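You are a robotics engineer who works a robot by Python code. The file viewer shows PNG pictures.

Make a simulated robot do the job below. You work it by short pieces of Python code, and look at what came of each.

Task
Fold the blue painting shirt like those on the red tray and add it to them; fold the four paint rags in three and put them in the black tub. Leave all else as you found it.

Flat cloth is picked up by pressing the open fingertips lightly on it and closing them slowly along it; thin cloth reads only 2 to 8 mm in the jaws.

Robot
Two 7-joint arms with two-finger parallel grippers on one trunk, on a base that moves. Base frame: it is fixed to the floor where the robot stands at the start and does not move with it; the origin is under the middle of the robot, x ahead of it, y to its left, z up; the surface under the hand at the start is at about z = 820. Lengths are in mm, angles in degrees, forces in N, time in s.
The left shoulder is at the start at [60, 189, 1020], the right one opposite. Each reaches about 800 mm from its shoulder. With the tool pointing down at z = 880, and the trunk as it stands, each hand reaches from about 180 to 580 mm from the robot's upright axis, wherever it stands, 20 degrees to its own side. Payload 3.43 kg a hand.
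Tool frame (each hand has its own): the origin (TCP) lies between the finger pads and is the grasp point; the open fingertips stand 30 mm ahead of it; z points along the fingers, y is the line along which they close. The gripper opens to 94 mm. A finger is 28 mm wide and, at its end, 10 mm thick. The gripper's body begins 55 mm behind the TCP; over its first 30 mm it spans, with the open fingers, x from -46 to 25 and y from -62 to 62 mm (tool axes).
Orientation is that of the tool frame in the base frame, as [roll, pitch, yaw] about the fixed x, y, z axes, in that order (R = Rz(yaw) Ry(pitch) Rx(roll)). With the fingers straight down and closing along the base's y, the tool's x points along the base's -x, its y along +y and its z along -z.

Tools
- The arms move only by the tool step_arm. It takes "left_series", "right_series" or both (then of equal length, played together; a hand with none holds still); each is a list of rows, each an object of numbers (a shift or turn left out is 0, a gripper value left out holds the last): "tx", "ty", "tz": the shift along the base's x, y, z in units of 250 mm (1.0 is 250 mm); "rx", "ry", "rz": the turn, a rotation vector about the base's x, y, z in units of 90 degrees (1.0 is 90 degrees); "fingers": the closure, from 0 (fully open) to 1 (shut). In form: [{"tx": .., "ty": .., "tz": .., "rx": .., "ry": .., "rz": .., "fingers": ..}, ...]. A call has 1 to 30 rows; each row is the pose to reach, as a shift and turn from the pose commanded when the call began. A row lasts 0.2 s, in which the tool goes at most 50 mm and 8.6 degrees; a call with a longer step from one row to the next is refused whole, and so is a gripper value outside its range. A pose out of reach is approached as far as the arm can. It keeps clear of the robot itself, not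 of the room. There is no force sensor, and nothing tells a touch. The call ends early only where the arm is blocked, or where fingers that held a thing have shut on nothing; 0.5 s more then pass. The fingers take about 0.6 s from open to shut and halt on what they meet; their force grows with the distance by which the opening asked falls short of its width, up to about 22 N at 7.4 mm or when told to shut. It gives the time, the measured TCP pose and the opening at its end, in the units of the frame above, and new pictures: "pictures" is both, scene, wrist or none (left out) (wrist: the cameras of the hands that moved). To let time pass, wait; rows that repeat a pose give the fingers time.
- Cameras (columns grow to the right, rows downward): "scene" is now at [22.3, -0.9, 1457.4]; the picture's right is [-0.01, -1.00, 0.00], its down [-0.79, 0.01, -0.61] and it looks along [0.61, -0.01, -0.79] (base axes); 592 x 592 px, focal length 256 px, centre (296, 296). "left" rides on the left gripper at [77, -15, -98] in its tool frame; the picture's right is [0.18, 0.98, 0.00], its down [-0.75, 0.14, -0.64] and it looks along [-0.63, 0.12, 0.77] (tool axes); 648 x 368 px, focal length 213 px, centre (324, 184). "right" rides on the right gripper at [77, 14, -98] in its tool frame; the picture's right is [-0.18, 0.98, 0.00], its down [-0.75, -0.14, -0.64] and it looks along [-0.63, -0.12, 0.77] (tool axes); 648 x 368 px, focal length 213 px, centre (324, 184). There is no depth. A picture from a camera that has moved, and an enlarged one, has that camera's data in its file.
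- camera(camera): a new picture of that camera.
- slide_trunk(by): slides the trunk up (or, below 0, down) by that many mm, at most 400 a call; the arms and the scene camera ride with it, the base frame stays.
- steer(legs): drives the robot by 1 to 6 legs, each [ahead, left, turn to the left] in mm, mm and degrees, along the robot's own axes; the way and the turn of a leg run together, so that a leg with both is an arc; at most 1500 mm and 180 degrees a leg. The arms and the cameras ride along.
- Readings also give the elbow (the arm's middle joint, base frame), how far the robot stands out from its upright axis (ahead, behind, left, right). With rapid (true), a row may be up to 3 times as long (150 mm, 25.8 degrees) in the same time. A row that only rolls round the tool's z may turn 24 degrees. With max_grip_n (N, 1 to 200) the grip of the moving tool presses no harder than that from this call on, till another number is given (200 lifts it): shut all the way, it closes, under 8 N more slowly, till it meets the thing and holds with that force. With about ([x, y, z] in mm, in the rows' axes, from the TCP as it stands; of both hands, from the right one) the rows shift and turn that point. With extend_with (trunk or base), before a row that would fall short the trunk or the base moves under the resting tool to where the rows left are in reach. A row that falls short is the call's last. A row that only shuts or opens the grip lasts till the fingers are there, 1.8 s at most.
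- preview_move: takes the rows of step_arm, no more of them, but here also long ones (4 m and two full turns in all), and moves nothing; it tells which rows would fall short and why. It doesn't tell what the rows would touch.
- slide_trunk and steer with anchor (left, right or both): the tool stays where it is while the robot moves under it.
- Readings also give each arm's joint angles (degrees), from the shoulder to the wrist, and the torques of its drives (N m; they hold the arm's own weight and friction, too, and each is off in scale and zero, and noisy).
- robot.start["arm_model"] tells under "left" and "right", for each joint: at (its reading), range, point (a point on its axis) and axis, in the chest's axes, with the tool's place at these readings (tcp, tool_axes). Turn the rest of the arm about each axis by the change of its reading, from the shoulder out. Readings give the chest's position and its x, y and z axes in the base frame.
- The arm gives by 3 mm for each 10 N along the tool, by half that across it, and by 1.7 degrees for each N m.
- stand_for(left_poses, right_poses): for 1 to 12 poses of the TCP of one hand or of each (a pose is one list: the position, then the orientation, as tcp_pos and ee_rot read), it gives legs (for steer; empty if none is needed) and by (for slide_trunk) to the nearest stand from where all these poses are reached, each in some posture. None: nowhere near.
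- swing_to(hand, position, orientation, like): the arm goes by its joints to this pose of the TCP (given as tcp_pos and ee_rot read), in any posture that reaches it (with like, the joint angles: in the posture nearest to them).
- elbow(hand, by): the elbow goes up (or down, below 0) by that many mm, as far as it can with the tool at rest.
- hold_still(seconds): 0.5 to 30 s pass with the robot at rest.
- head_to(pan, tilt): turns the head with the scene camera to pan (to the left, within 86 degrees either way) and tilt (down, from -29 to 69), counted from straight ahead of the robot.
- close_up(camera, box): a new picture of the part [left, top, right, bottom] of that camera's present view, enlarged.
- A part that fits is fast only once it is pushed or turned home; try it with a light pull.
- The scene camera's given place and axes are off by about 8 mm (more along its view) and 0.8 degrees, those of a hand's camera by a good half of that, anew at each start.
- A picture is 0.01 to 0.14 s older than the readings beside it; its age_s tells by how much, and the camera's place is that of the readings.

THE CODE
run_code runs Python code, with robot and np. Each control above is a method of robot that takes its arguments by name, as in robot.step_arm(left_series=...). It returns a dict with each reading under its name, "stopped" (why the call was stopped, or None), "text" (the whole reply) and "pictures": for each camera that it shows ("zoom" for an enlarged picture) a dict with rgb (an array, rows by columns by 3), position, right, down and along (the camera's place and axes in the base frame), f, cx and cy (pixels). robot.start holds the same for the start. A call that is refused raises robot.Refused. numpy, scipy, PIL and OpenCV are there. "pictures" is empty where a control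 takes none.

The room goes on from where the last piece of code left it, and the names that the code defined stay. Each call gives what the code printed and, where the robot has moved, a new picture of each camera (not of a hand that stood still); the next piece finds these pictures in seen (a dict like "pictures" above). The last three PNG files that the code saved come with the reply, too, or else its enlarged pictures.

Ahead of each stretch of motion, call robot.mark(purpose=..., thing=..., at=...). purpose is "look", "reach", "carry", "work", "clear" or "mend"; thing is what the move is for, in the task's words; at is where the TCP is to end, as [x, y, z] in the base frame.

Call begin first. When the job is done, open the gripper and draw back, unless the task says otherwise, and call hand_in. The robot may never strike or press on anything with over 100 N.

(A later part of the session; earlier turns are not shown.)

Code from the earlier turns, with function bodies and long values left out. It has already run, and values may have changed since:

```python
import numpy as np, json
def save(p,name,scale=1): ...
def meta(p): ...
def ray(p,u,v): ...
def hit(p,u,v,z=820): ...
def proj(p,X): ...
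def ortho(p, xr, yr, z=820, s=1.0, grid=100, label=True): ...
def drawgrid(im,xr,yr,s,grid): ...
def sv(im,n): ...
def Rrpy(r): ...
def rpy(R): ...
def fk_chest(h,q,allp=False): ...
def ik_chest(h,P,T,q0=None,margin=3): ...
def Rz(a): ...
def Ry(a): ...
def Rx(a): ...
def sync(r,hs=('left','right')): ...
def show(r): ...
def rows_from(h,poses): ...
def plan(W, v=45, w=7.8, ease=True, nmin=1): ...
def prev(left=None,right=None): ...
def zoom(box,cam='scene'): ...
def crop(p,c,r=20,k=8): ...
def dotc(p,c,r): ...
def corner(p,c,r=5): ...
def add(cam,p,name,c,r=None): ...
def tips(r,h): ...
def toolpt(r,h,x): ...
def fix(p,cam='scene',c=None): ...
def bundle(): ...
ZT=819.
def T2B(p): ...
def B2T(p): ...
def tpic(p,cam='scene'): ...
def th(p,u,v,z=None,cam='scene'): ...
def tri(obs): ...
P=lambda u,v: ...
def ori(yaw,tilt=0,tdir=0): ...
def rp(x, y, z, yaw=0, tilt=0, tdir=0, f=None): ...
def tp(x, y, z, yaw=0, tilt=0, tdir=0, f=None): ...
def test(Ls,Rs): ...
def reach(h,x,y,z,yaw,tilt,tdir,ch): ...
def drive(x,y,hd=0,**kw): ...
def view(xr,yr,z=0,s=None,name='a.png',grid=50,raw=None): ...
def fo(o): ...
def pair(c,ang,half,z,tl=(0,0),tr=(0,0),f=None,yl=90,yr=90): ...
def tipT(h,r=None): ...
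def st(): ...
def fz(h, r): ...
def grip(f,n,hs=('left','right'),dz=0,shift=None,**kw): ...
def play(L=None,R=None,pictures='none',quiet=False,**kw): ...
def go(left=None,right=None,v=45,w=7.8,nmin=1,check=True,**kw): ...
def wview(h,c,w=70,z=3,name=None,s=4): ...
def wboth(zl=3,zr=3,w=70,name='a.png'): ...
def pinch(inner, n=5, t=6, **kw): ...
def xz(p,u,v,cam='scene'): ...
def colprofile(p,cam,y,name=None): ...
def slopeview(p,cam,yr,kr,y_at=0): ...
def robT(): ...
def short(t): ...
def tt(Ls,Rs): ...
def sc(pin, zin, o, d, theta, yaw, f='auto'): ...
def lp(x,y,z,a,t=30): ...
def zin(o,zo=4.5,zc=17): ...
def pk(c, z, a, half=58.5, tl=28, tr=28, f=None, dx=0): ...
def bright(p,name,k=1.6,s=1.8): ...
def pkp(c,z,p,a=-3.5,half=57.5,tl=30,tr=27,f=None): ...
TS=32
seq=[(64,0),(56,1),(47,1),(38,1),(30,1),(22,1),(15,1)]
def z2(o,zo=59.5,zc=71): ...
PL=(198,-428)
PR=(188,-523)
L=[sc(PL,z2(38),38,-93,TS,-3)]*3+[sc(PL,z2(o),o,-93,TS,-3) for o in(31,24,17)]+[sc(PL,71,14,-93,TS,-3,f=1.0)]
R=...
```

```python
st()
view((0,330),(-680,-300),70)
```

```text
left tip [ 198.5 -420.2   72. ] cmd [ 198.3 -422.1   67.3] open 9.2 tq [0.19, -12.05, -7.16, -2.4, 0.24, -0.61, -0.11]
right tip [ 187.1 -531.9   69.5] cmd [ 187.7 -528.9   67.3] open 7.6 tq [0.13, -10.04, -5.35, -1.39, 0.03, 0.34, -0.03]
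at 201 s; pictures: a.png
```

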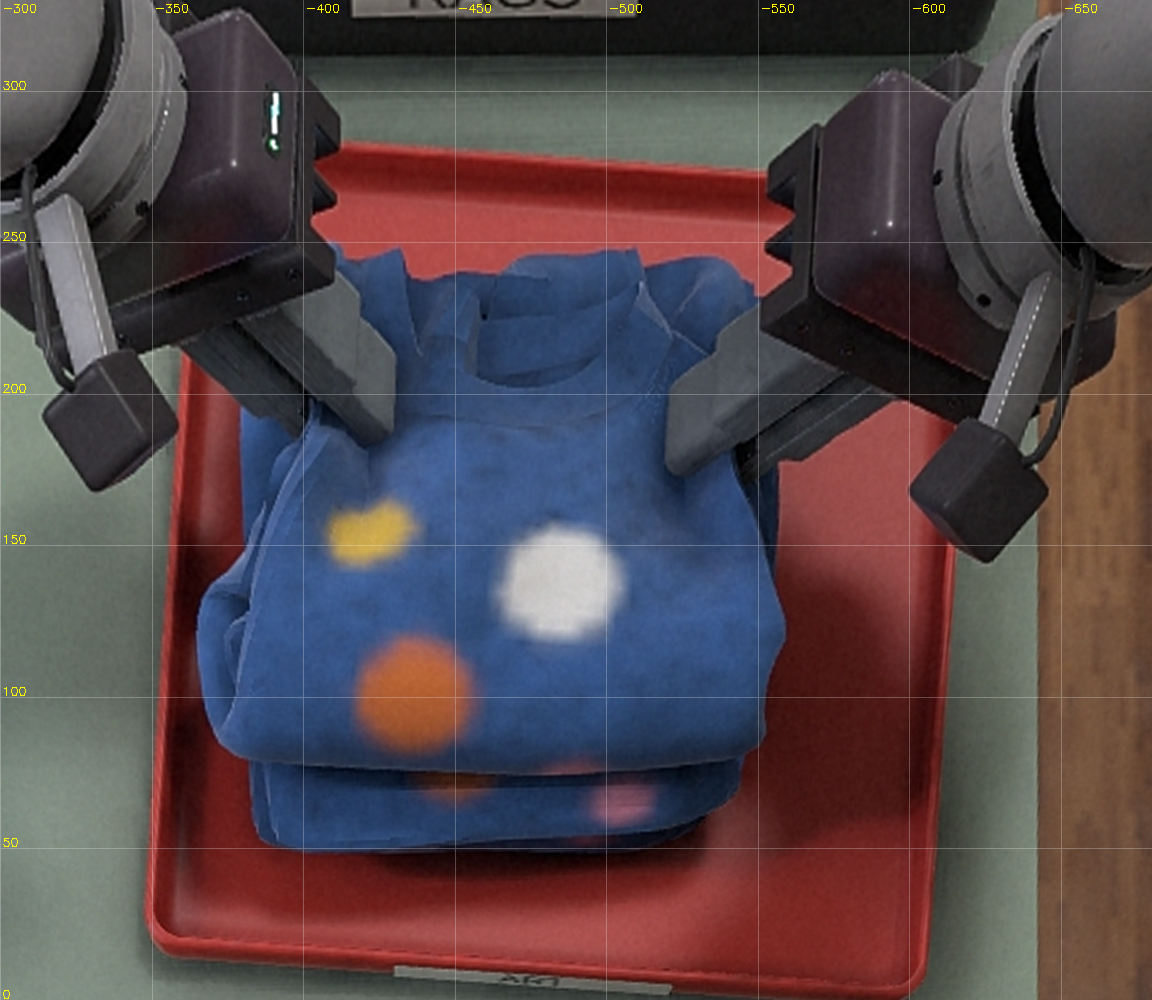

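```python
pl=robot.camera(camera='left')['pictures']['left']; pr=robot.camera(camera='right')['pictures']['right']
import cv2
im=np.vstack([cv2.resize(pl['rgb'],None,fx=1.8,fy=1.8,interpolation=cv2.INTER_CUBIC),cv2.resize(pr['rgb'],None,fx=1.8,fy=1.8,interpolation=cv2.INTER_CUBIC)])
sv(im,'a.png')
Z=view((0,330),(-680,-300),70,name=None,raw='b.png')
```

```text
at 201 s; pictures: a.png, b.png
```

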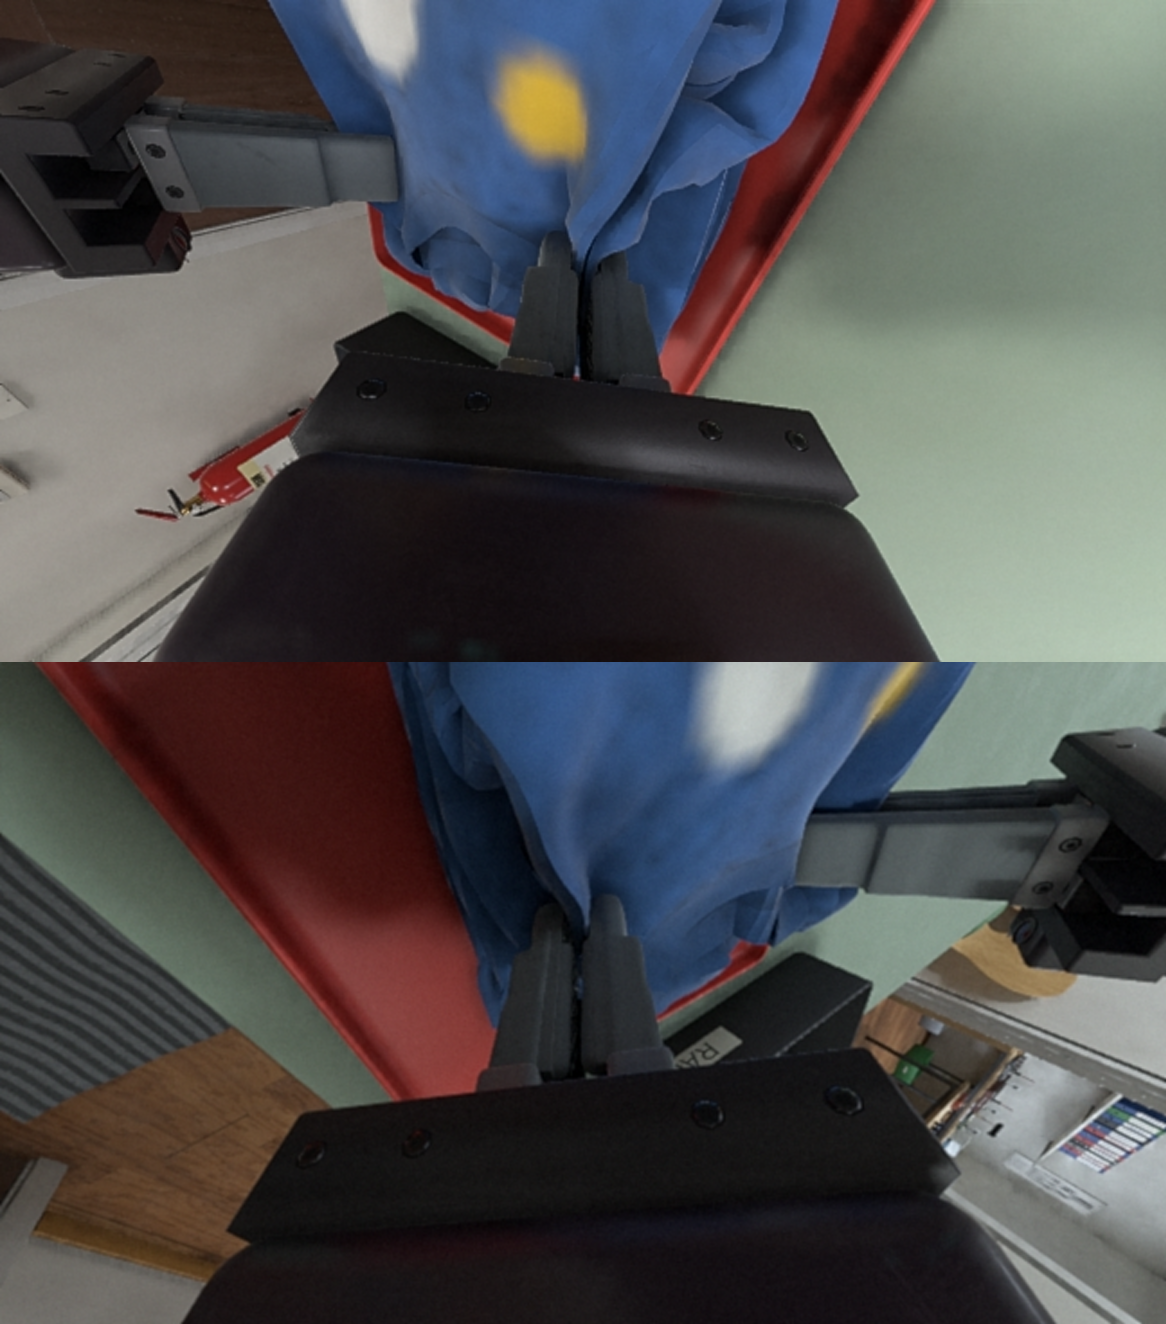

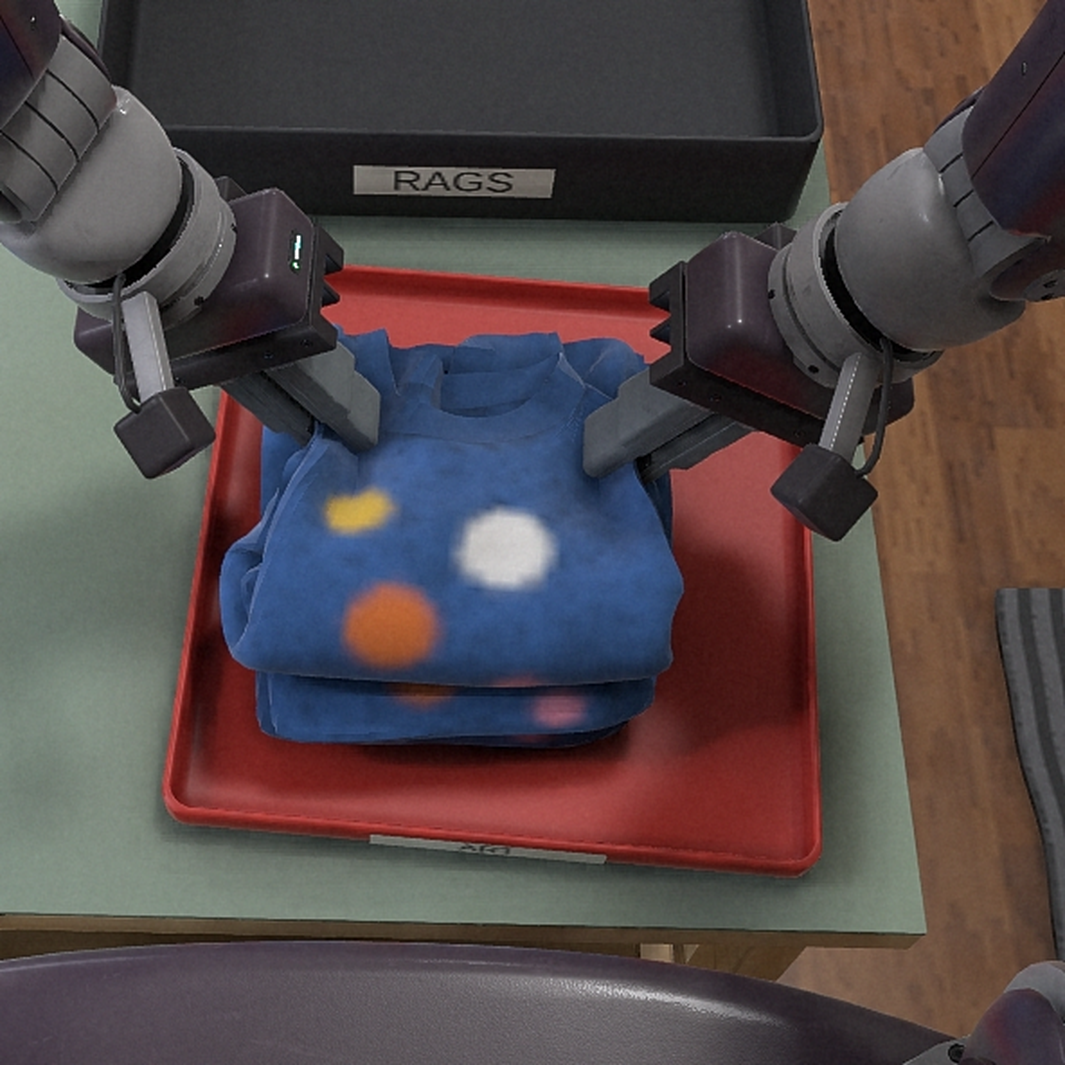

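```python
print(PL,PR,TS)
robot.mark(purpose='mend',thing='blue painting shirt',at=T2B([215,-475,ZT+90]).tolist())
def hold(dx,z,dy=0,th_=32,sp=0):
    return (sc((PL[0]+dx,PL[1]+dy+sp),z,14,-93,th_,-3,f=None),sc((PR[0]+dx+3,PR[1]+dy-sp),z,14,87,th_,-3,f=None))
W=[hold(4,88,0,32,2),hold(20,95,0,32,5)]
go([w[0] for w in W],[w[1] for w in W],v=12); st()
pl=robot.camera(camera='left')['pictures']['left']; pr=robot.camera(camera='right')['pictures']['right']
def wr(name='a.png',k=1.8):
    pl=robot.camera(camera='left')['pictures']['left']; pr=robot.camera(camera='right')['pictures']['right']
    sv(np.vstack([cv2.resize(p['rgb'],None,fx=k,fy=k,interpolation=cv2.INTER_CUBIC) for p in (pl,pr)]),name)
wr()
Z=view((0,330),(-680,-300),80,name='b.png')
```

```text
(198, -428) (188, -523) 32
t 202.5 stop None | base [52.2, -444.7, -9.4] chest z 1148.2
  left [487.8, -489.0, 939.7] [-149.1, -0.1, 167.5] open 8.9 q [-7.9, 39.6, 8.9, 107.3, -121.0, -36.7, 132.8]
  right [452.0, -636.9, 936.7] [148.7, 0.1, 167.0] open 6.6 q [6.2, 35.4, 14.0, 110.3, 58.5, 37.5, -55.7]
left tip [ 218.6 -415.1   95. ] cmd [ 218.3 -417.1   91.3] open 8.9 tq [0.29, -14.13, -7.61, -2.64, 0.34, -0.48, -0.1]
right tip [ 210.  -536.    92.1] cmd [ 210.7 -533.9   91.3] open 6.6 tq [0.31, -12.74, -6.78, -2.1, 0.36, 0.46, -0.07]
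at 202 s; pictures: scene, right, left, a.png, b.png
```

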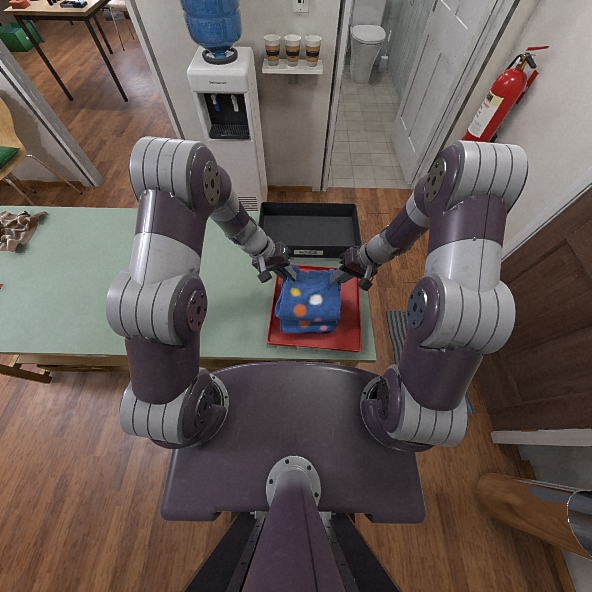

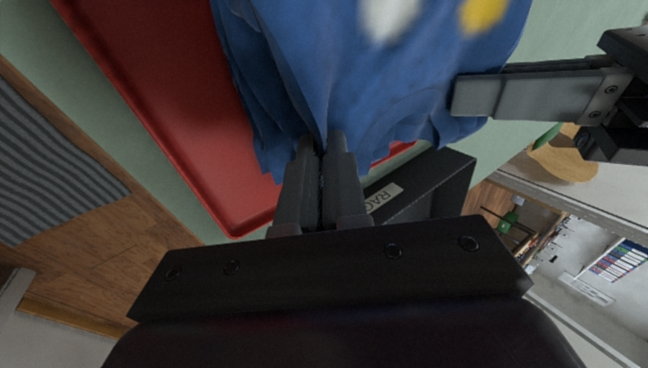

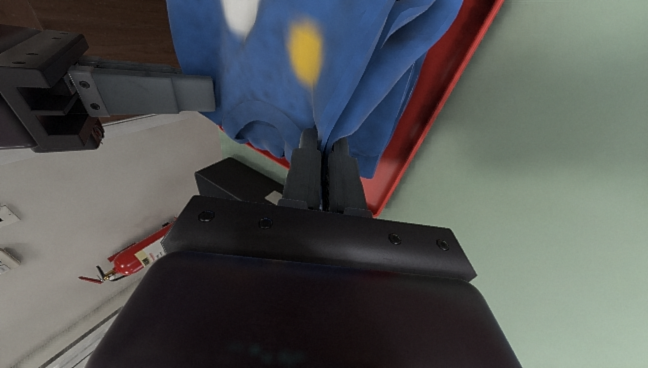

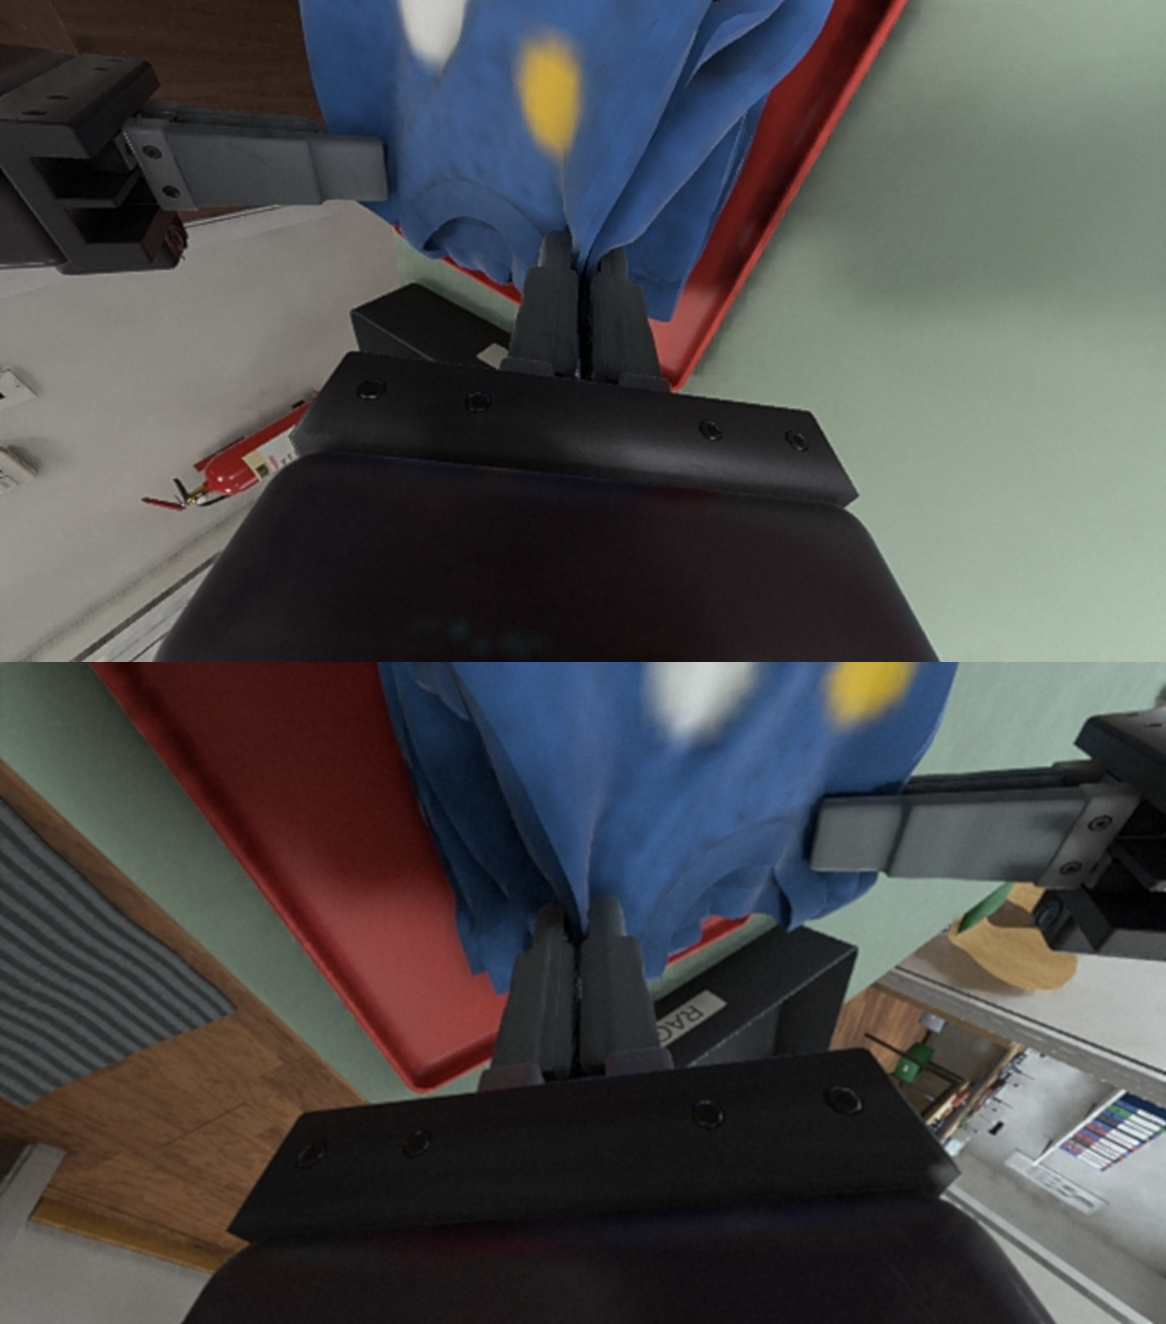

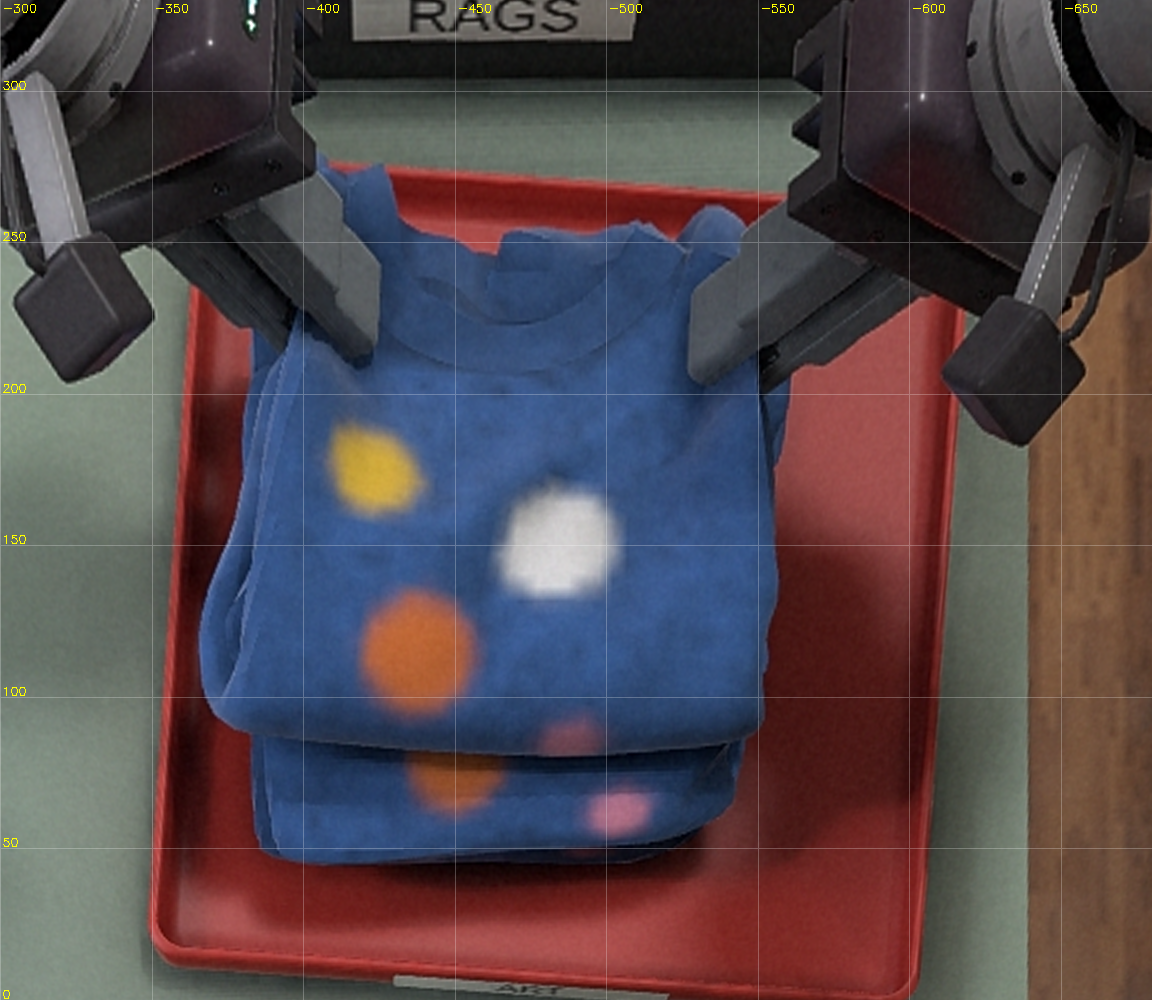

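```python
robot.mark(purpose='carry',thing='blue painting shirt',at=T2B([215,-475,ZT+76]).tolist())
W=[hold(20,76,0,32,8)]
go([w[0] for w in W],[w[1] for w in W],v=12); st()
wr()
Z=view((0,330),(-680,-300),75,name='b.png')
```

```text
t 203.3 stop None | base [52.3, -444.8, -9.4] chest z 1148.3
  left [488.3, -486.6, 921.5] [-148.9, -0.1, 167.5] open 9.2 q [-7.5, 41.9, 10.4, 106.0, -118.4, -35.8, 129.1]
  right [452.3, -640.5, 919.2] [148.6, 0.1, 166.9] open 6.9 q [6.7, 37.7, 15.5, 108.5, 60.6, 36.7, -58.9]
left tip [ 218.7 -412.8   76.8] cmd [ 218.3 -414.1   72.3] open 9.2 tq [0.12, -13.09, -7.23, -2.57, 0.18, -0.36, -0.1]
right tip [ 210.9 -539.5   74.6] cmd [ 210.7 -536.9   72.3] open 6.9 tq [0.75, -12.68, -6.52, -2.03, 0.2, 0.23, -0.1]
at 204 s; pictures: scene, right, left, a.png, b.png
```

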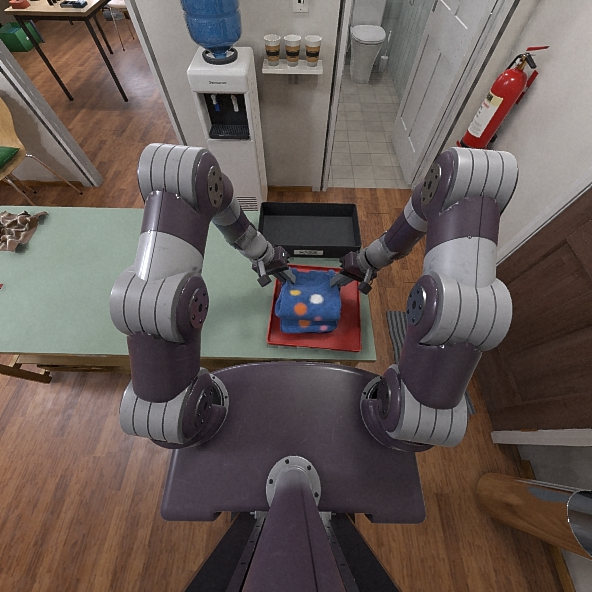

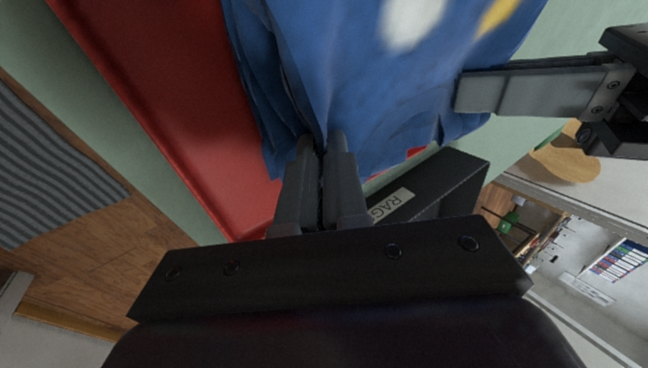

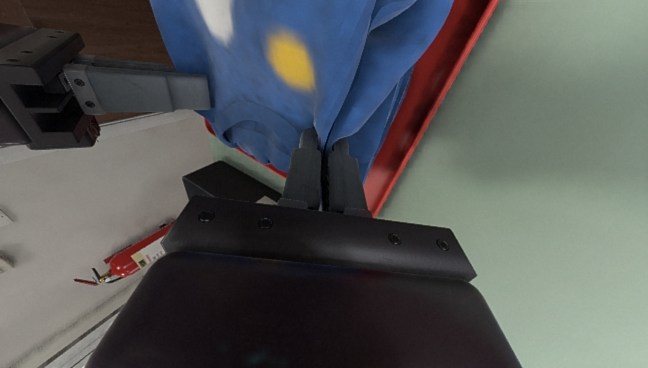

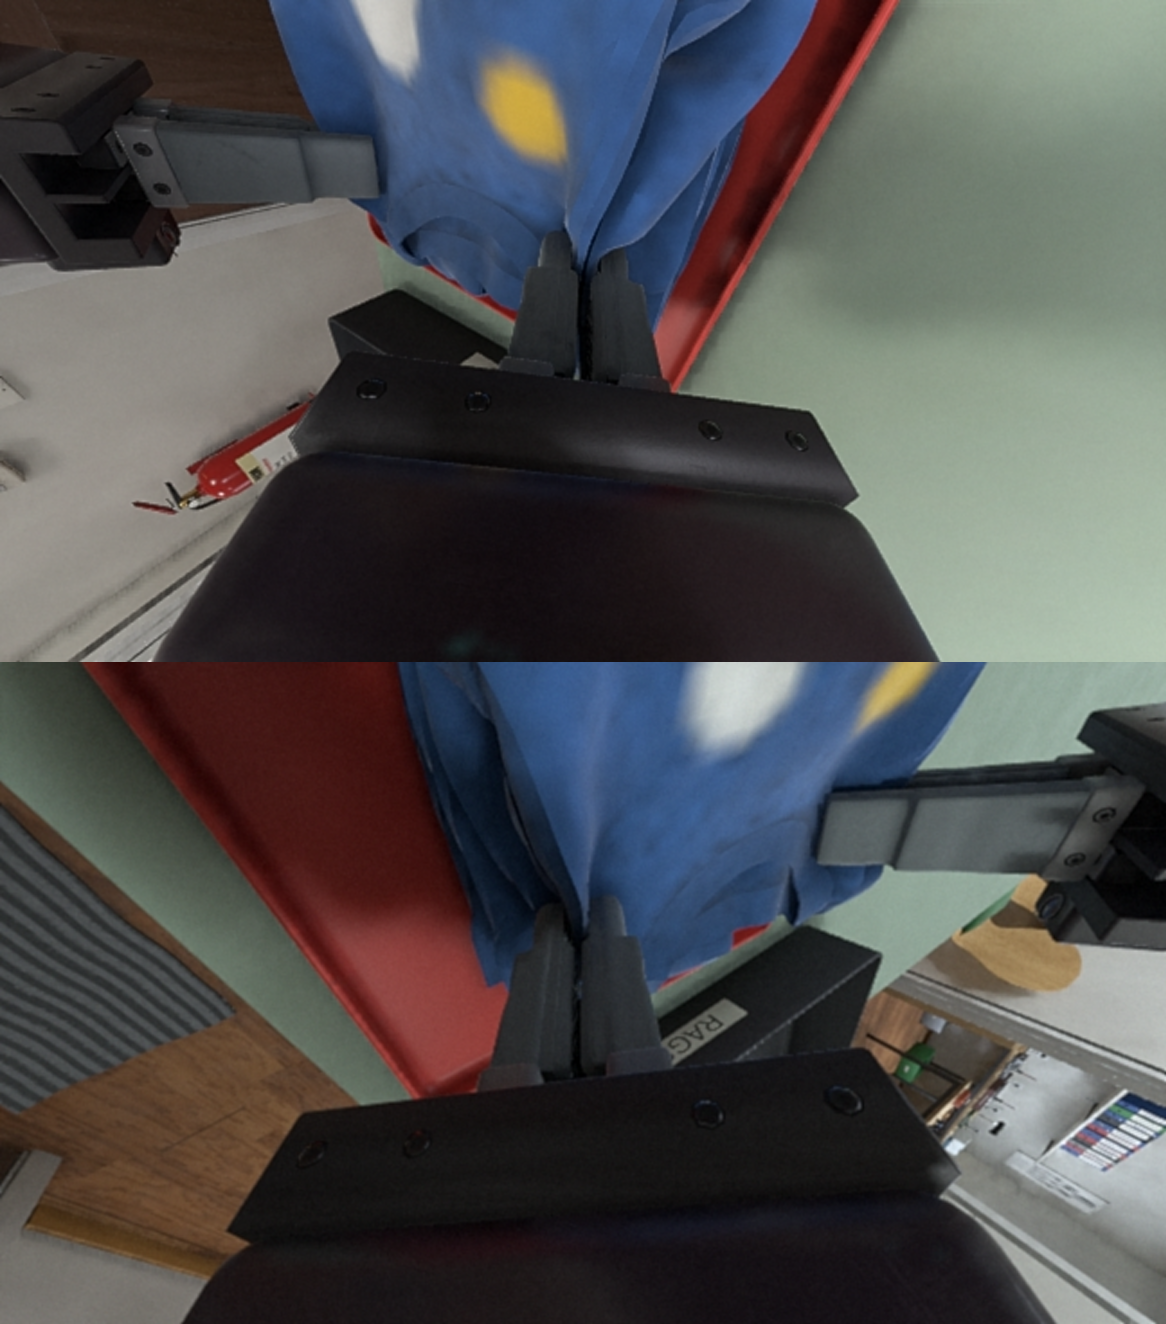

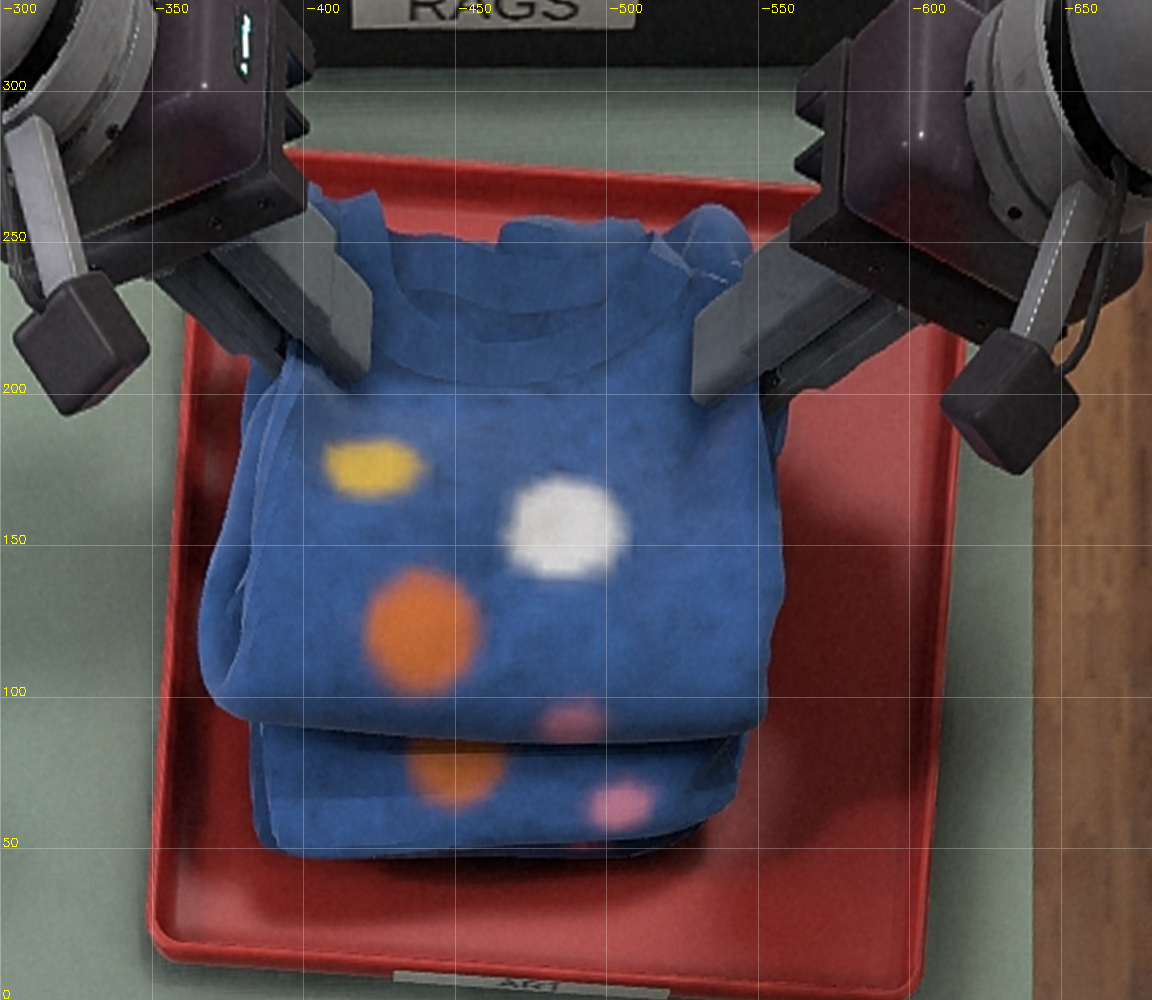

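```python
robot.mark(purpose='clear',thing='blue painting shirt',at=T2B([215,-320,ZT+170]).tolist())
def rel(sp,z,o,th_,dx=20):
    return (sc((PL[0]+dx,PL[1]+sp),z,o,-93,th_,-3),sc((PR[0]+dx+3,PR[1]-sp),z,o,87,th_,-3))
W=[rel(9,76,20,28),rel(14,77,34,20),rel(34,77,34,18),rel(50,78,34,18)]
go([w[0] for w in W],[w[1] for w in W],v=12,w=5,quiet=True)
W=[rel(66,100,34,18),rel(100,150,34,18,0)]
go([w[0] for w in W],[w[1] for w in W],v=30); st()
wr()
Z=view((0,330),(-680,-300),75,name='b.png',raw='c.png')
```

```text
t 207.7 stop None | base [52.2, -444.7, -9.4] chest z 1148.2
  left [485.6, -388.2, 996.6] [-162.9, 0.0, 167.5] open 33.0 q [0.1, 28.7, 2.6, 116.9, -150.3, -36.3, 152.2]
  right [416.0, -731.2, 993.3] [162.6, 0.2, 167.0] open 33.0 q [15.2, 26.4, 6.7, 116.2, 28.7, 37.8, -35.9]
left tip [ 199.8 -309.6  148.9] cmd [ 198.8 -311.9  144.7] open 33.0 tq [-0.11, -11.36, -7.36, -3.52, 0.15, -0.35, -0.03]
right tip [ 190.1 -641.6  145.7] cmd [ 190.2 -639.1  144.7] open 33.0 tq [-0.19, -10.75, -6.75, -3.34, 0.16, 0.36, 0.01]
at 208 s; pictures: scene, right, left, a.png, b.png, c.png
```

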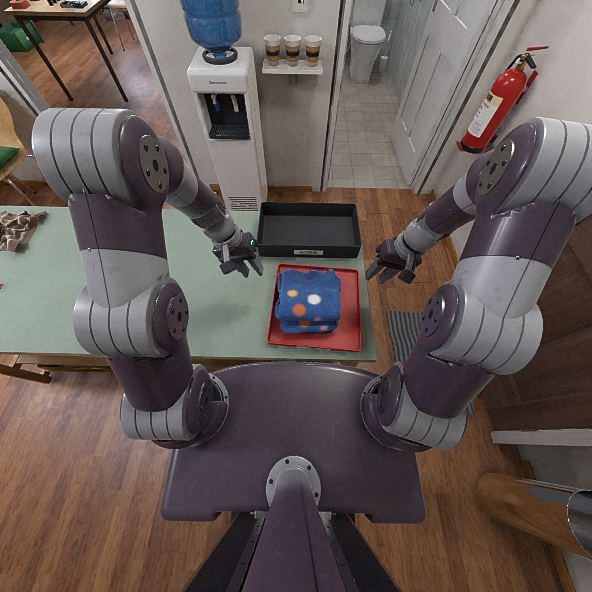

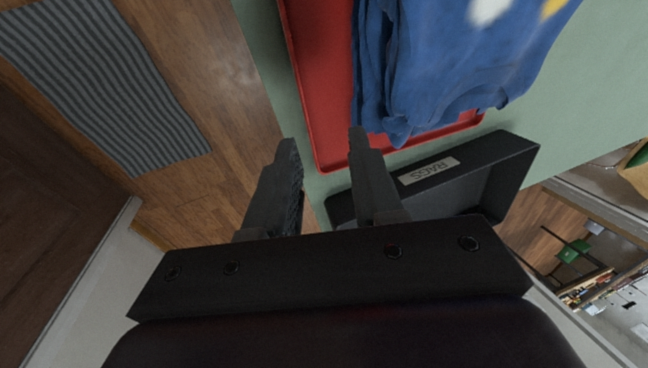

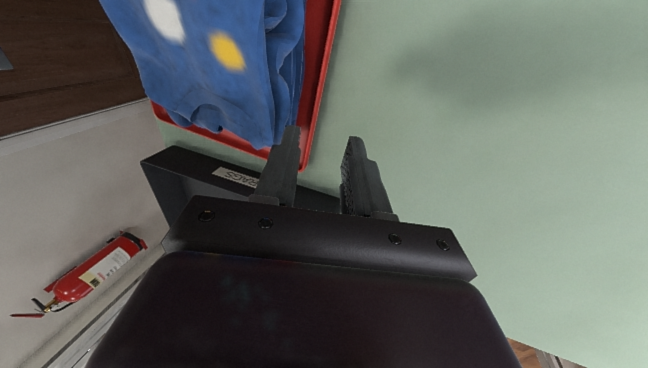

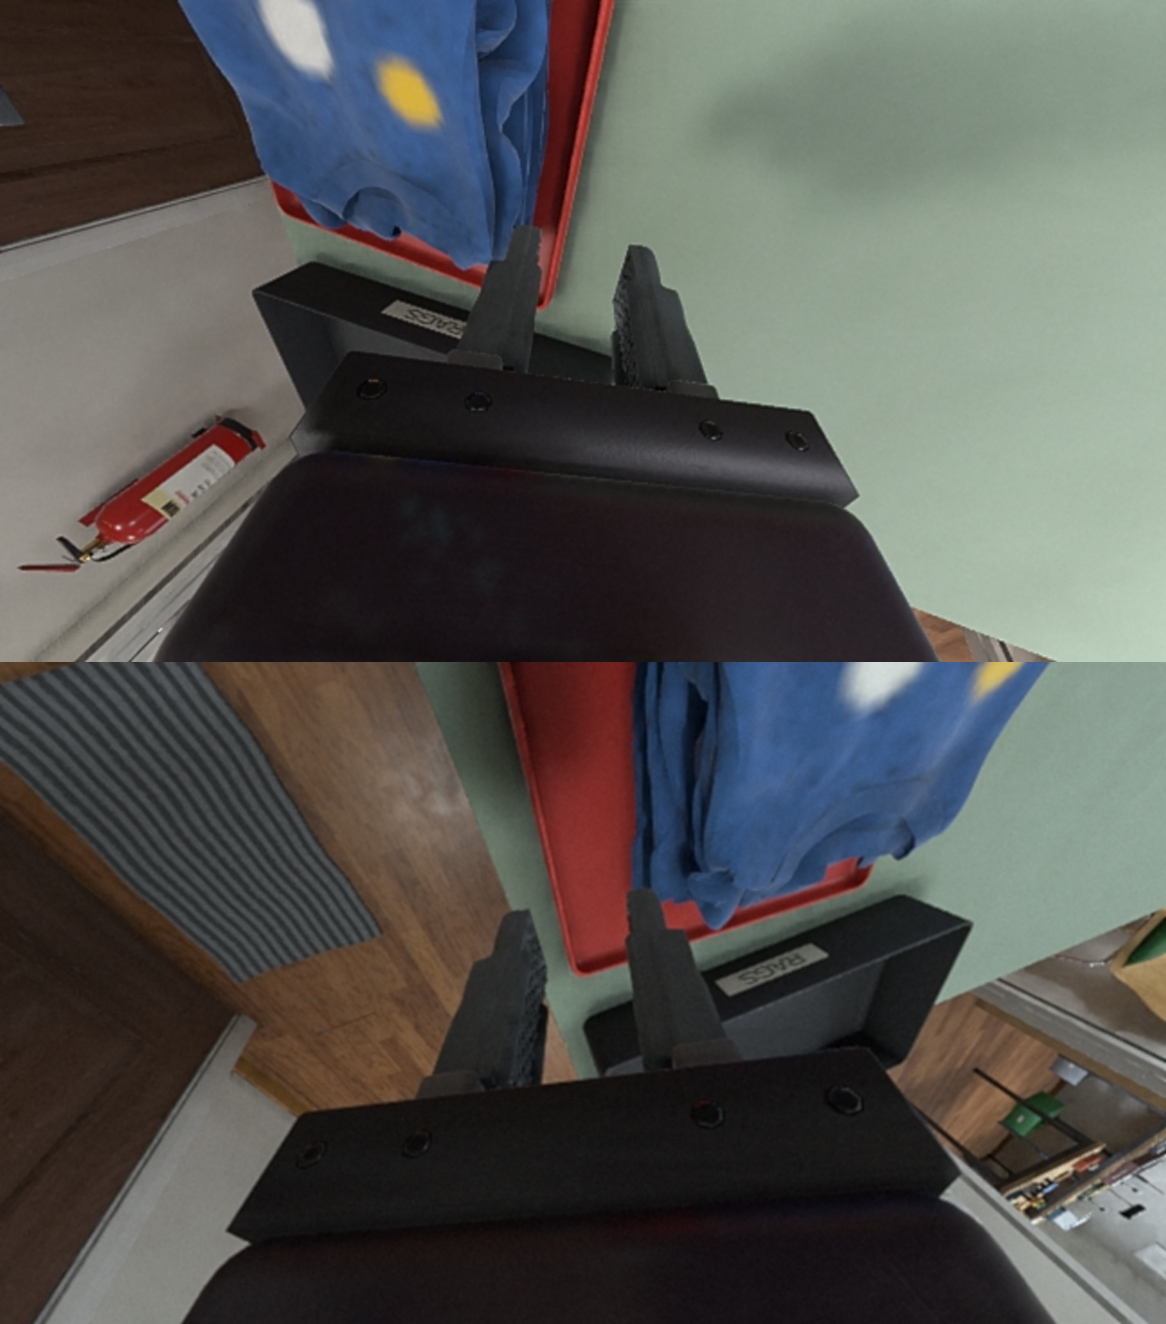

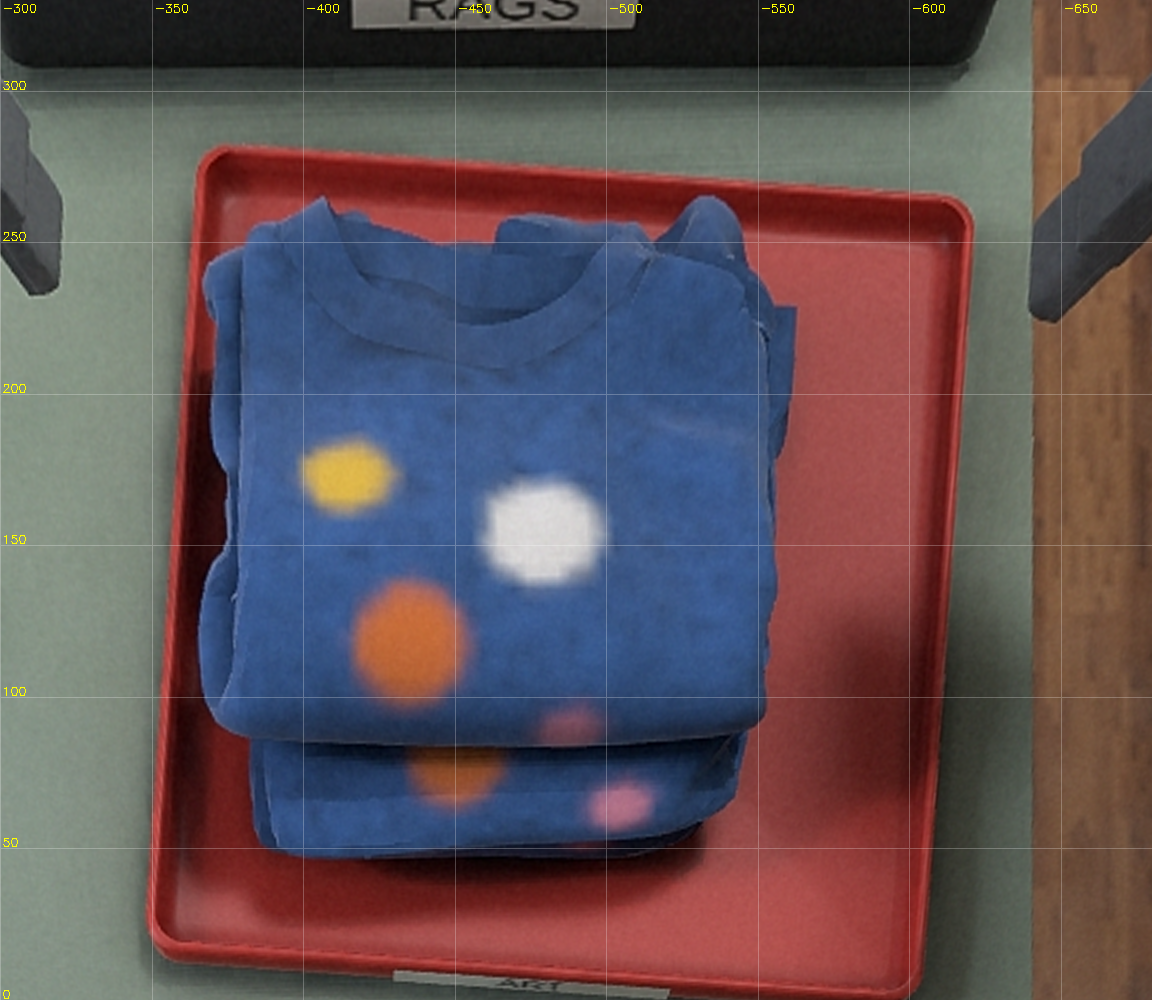

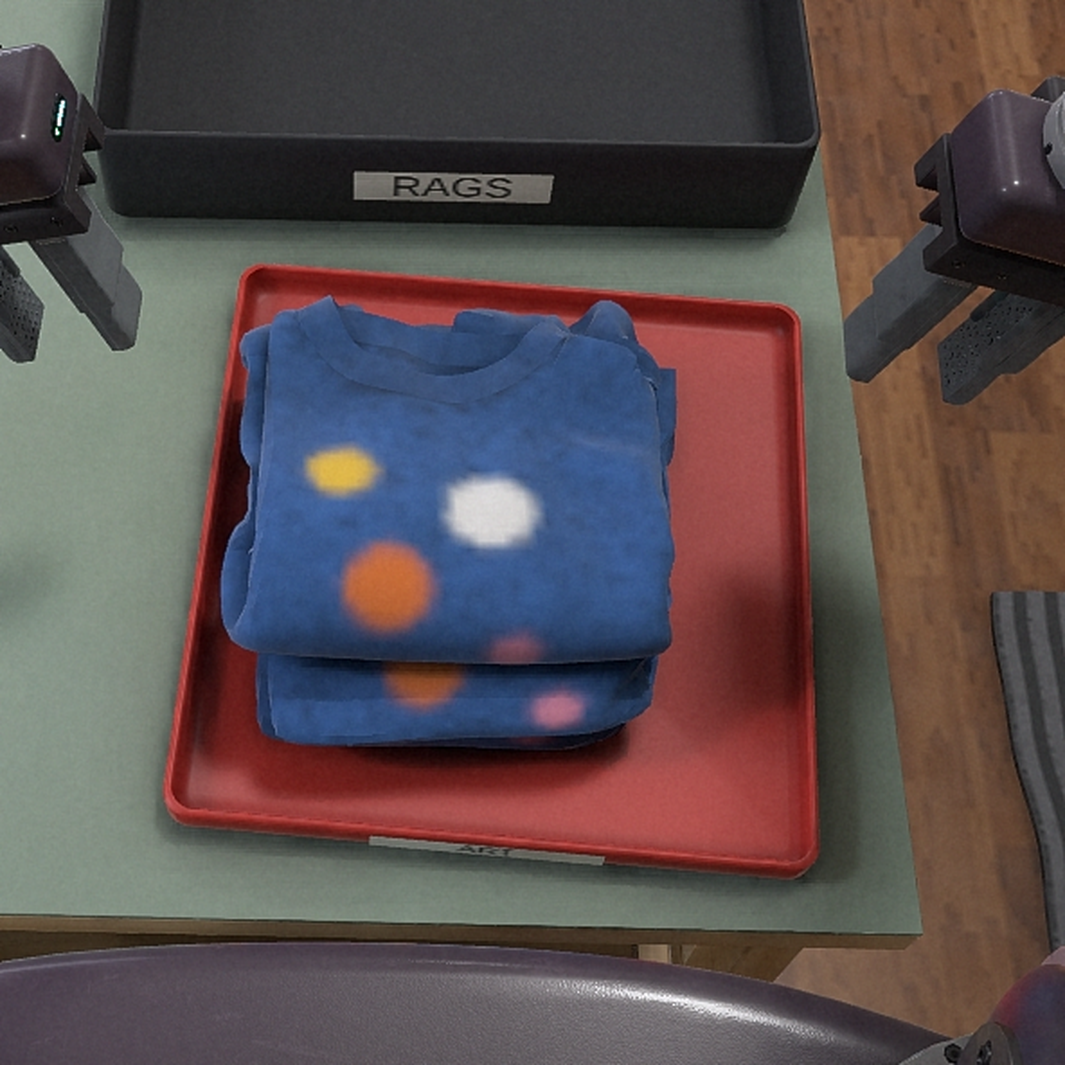

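```python
pl=robot.camera(camera='left')['pictures']['left']; pr=robot.camera(camera='right')['pictures']['right']
def blob(rgb,kind):
    a=rgb.astype(float); r,g,b=a[...,0],a[...,1],a[...,2]
    m={'y':(r>130)&(g>110)&(b<0.6*g)&(g>0.7*r),'w':(r>150)&(g>150)&(b>150)&(abs(r-b)<25)}[kind]
    n,lab,stt,cen=cv2.connectedComponentsWithStats(m.astype(np.uint8))
    return [(cen[i].round(1),stt[i,4]) for i in range(1,n) if stt[i,4]>80]
print(blob(pl['rgb'],'y'),blob(pl['rgb'],'w')); print(blob(Z['rgb'],'y'),blob(Z['rgb'],'w'))
Zt=view((330,620),(-680,-250),0,name='a.png',raw='b.png')
TUBZ0=Zt
```

```text
[(array([227. ,  51.8]), np.int32(503))] [(array([165. ,  17.3]), np.int32(971)), (array([587.3, 269.9]), np.int32(24361))]
[(array([189. , 261.5]), np.int32(446))] [(array([272.4, 284.3]), np.int32(1397)), (array([379. , 557.1]), np.int32(706))]
at 208 s; pictures: a.png, b.png
```

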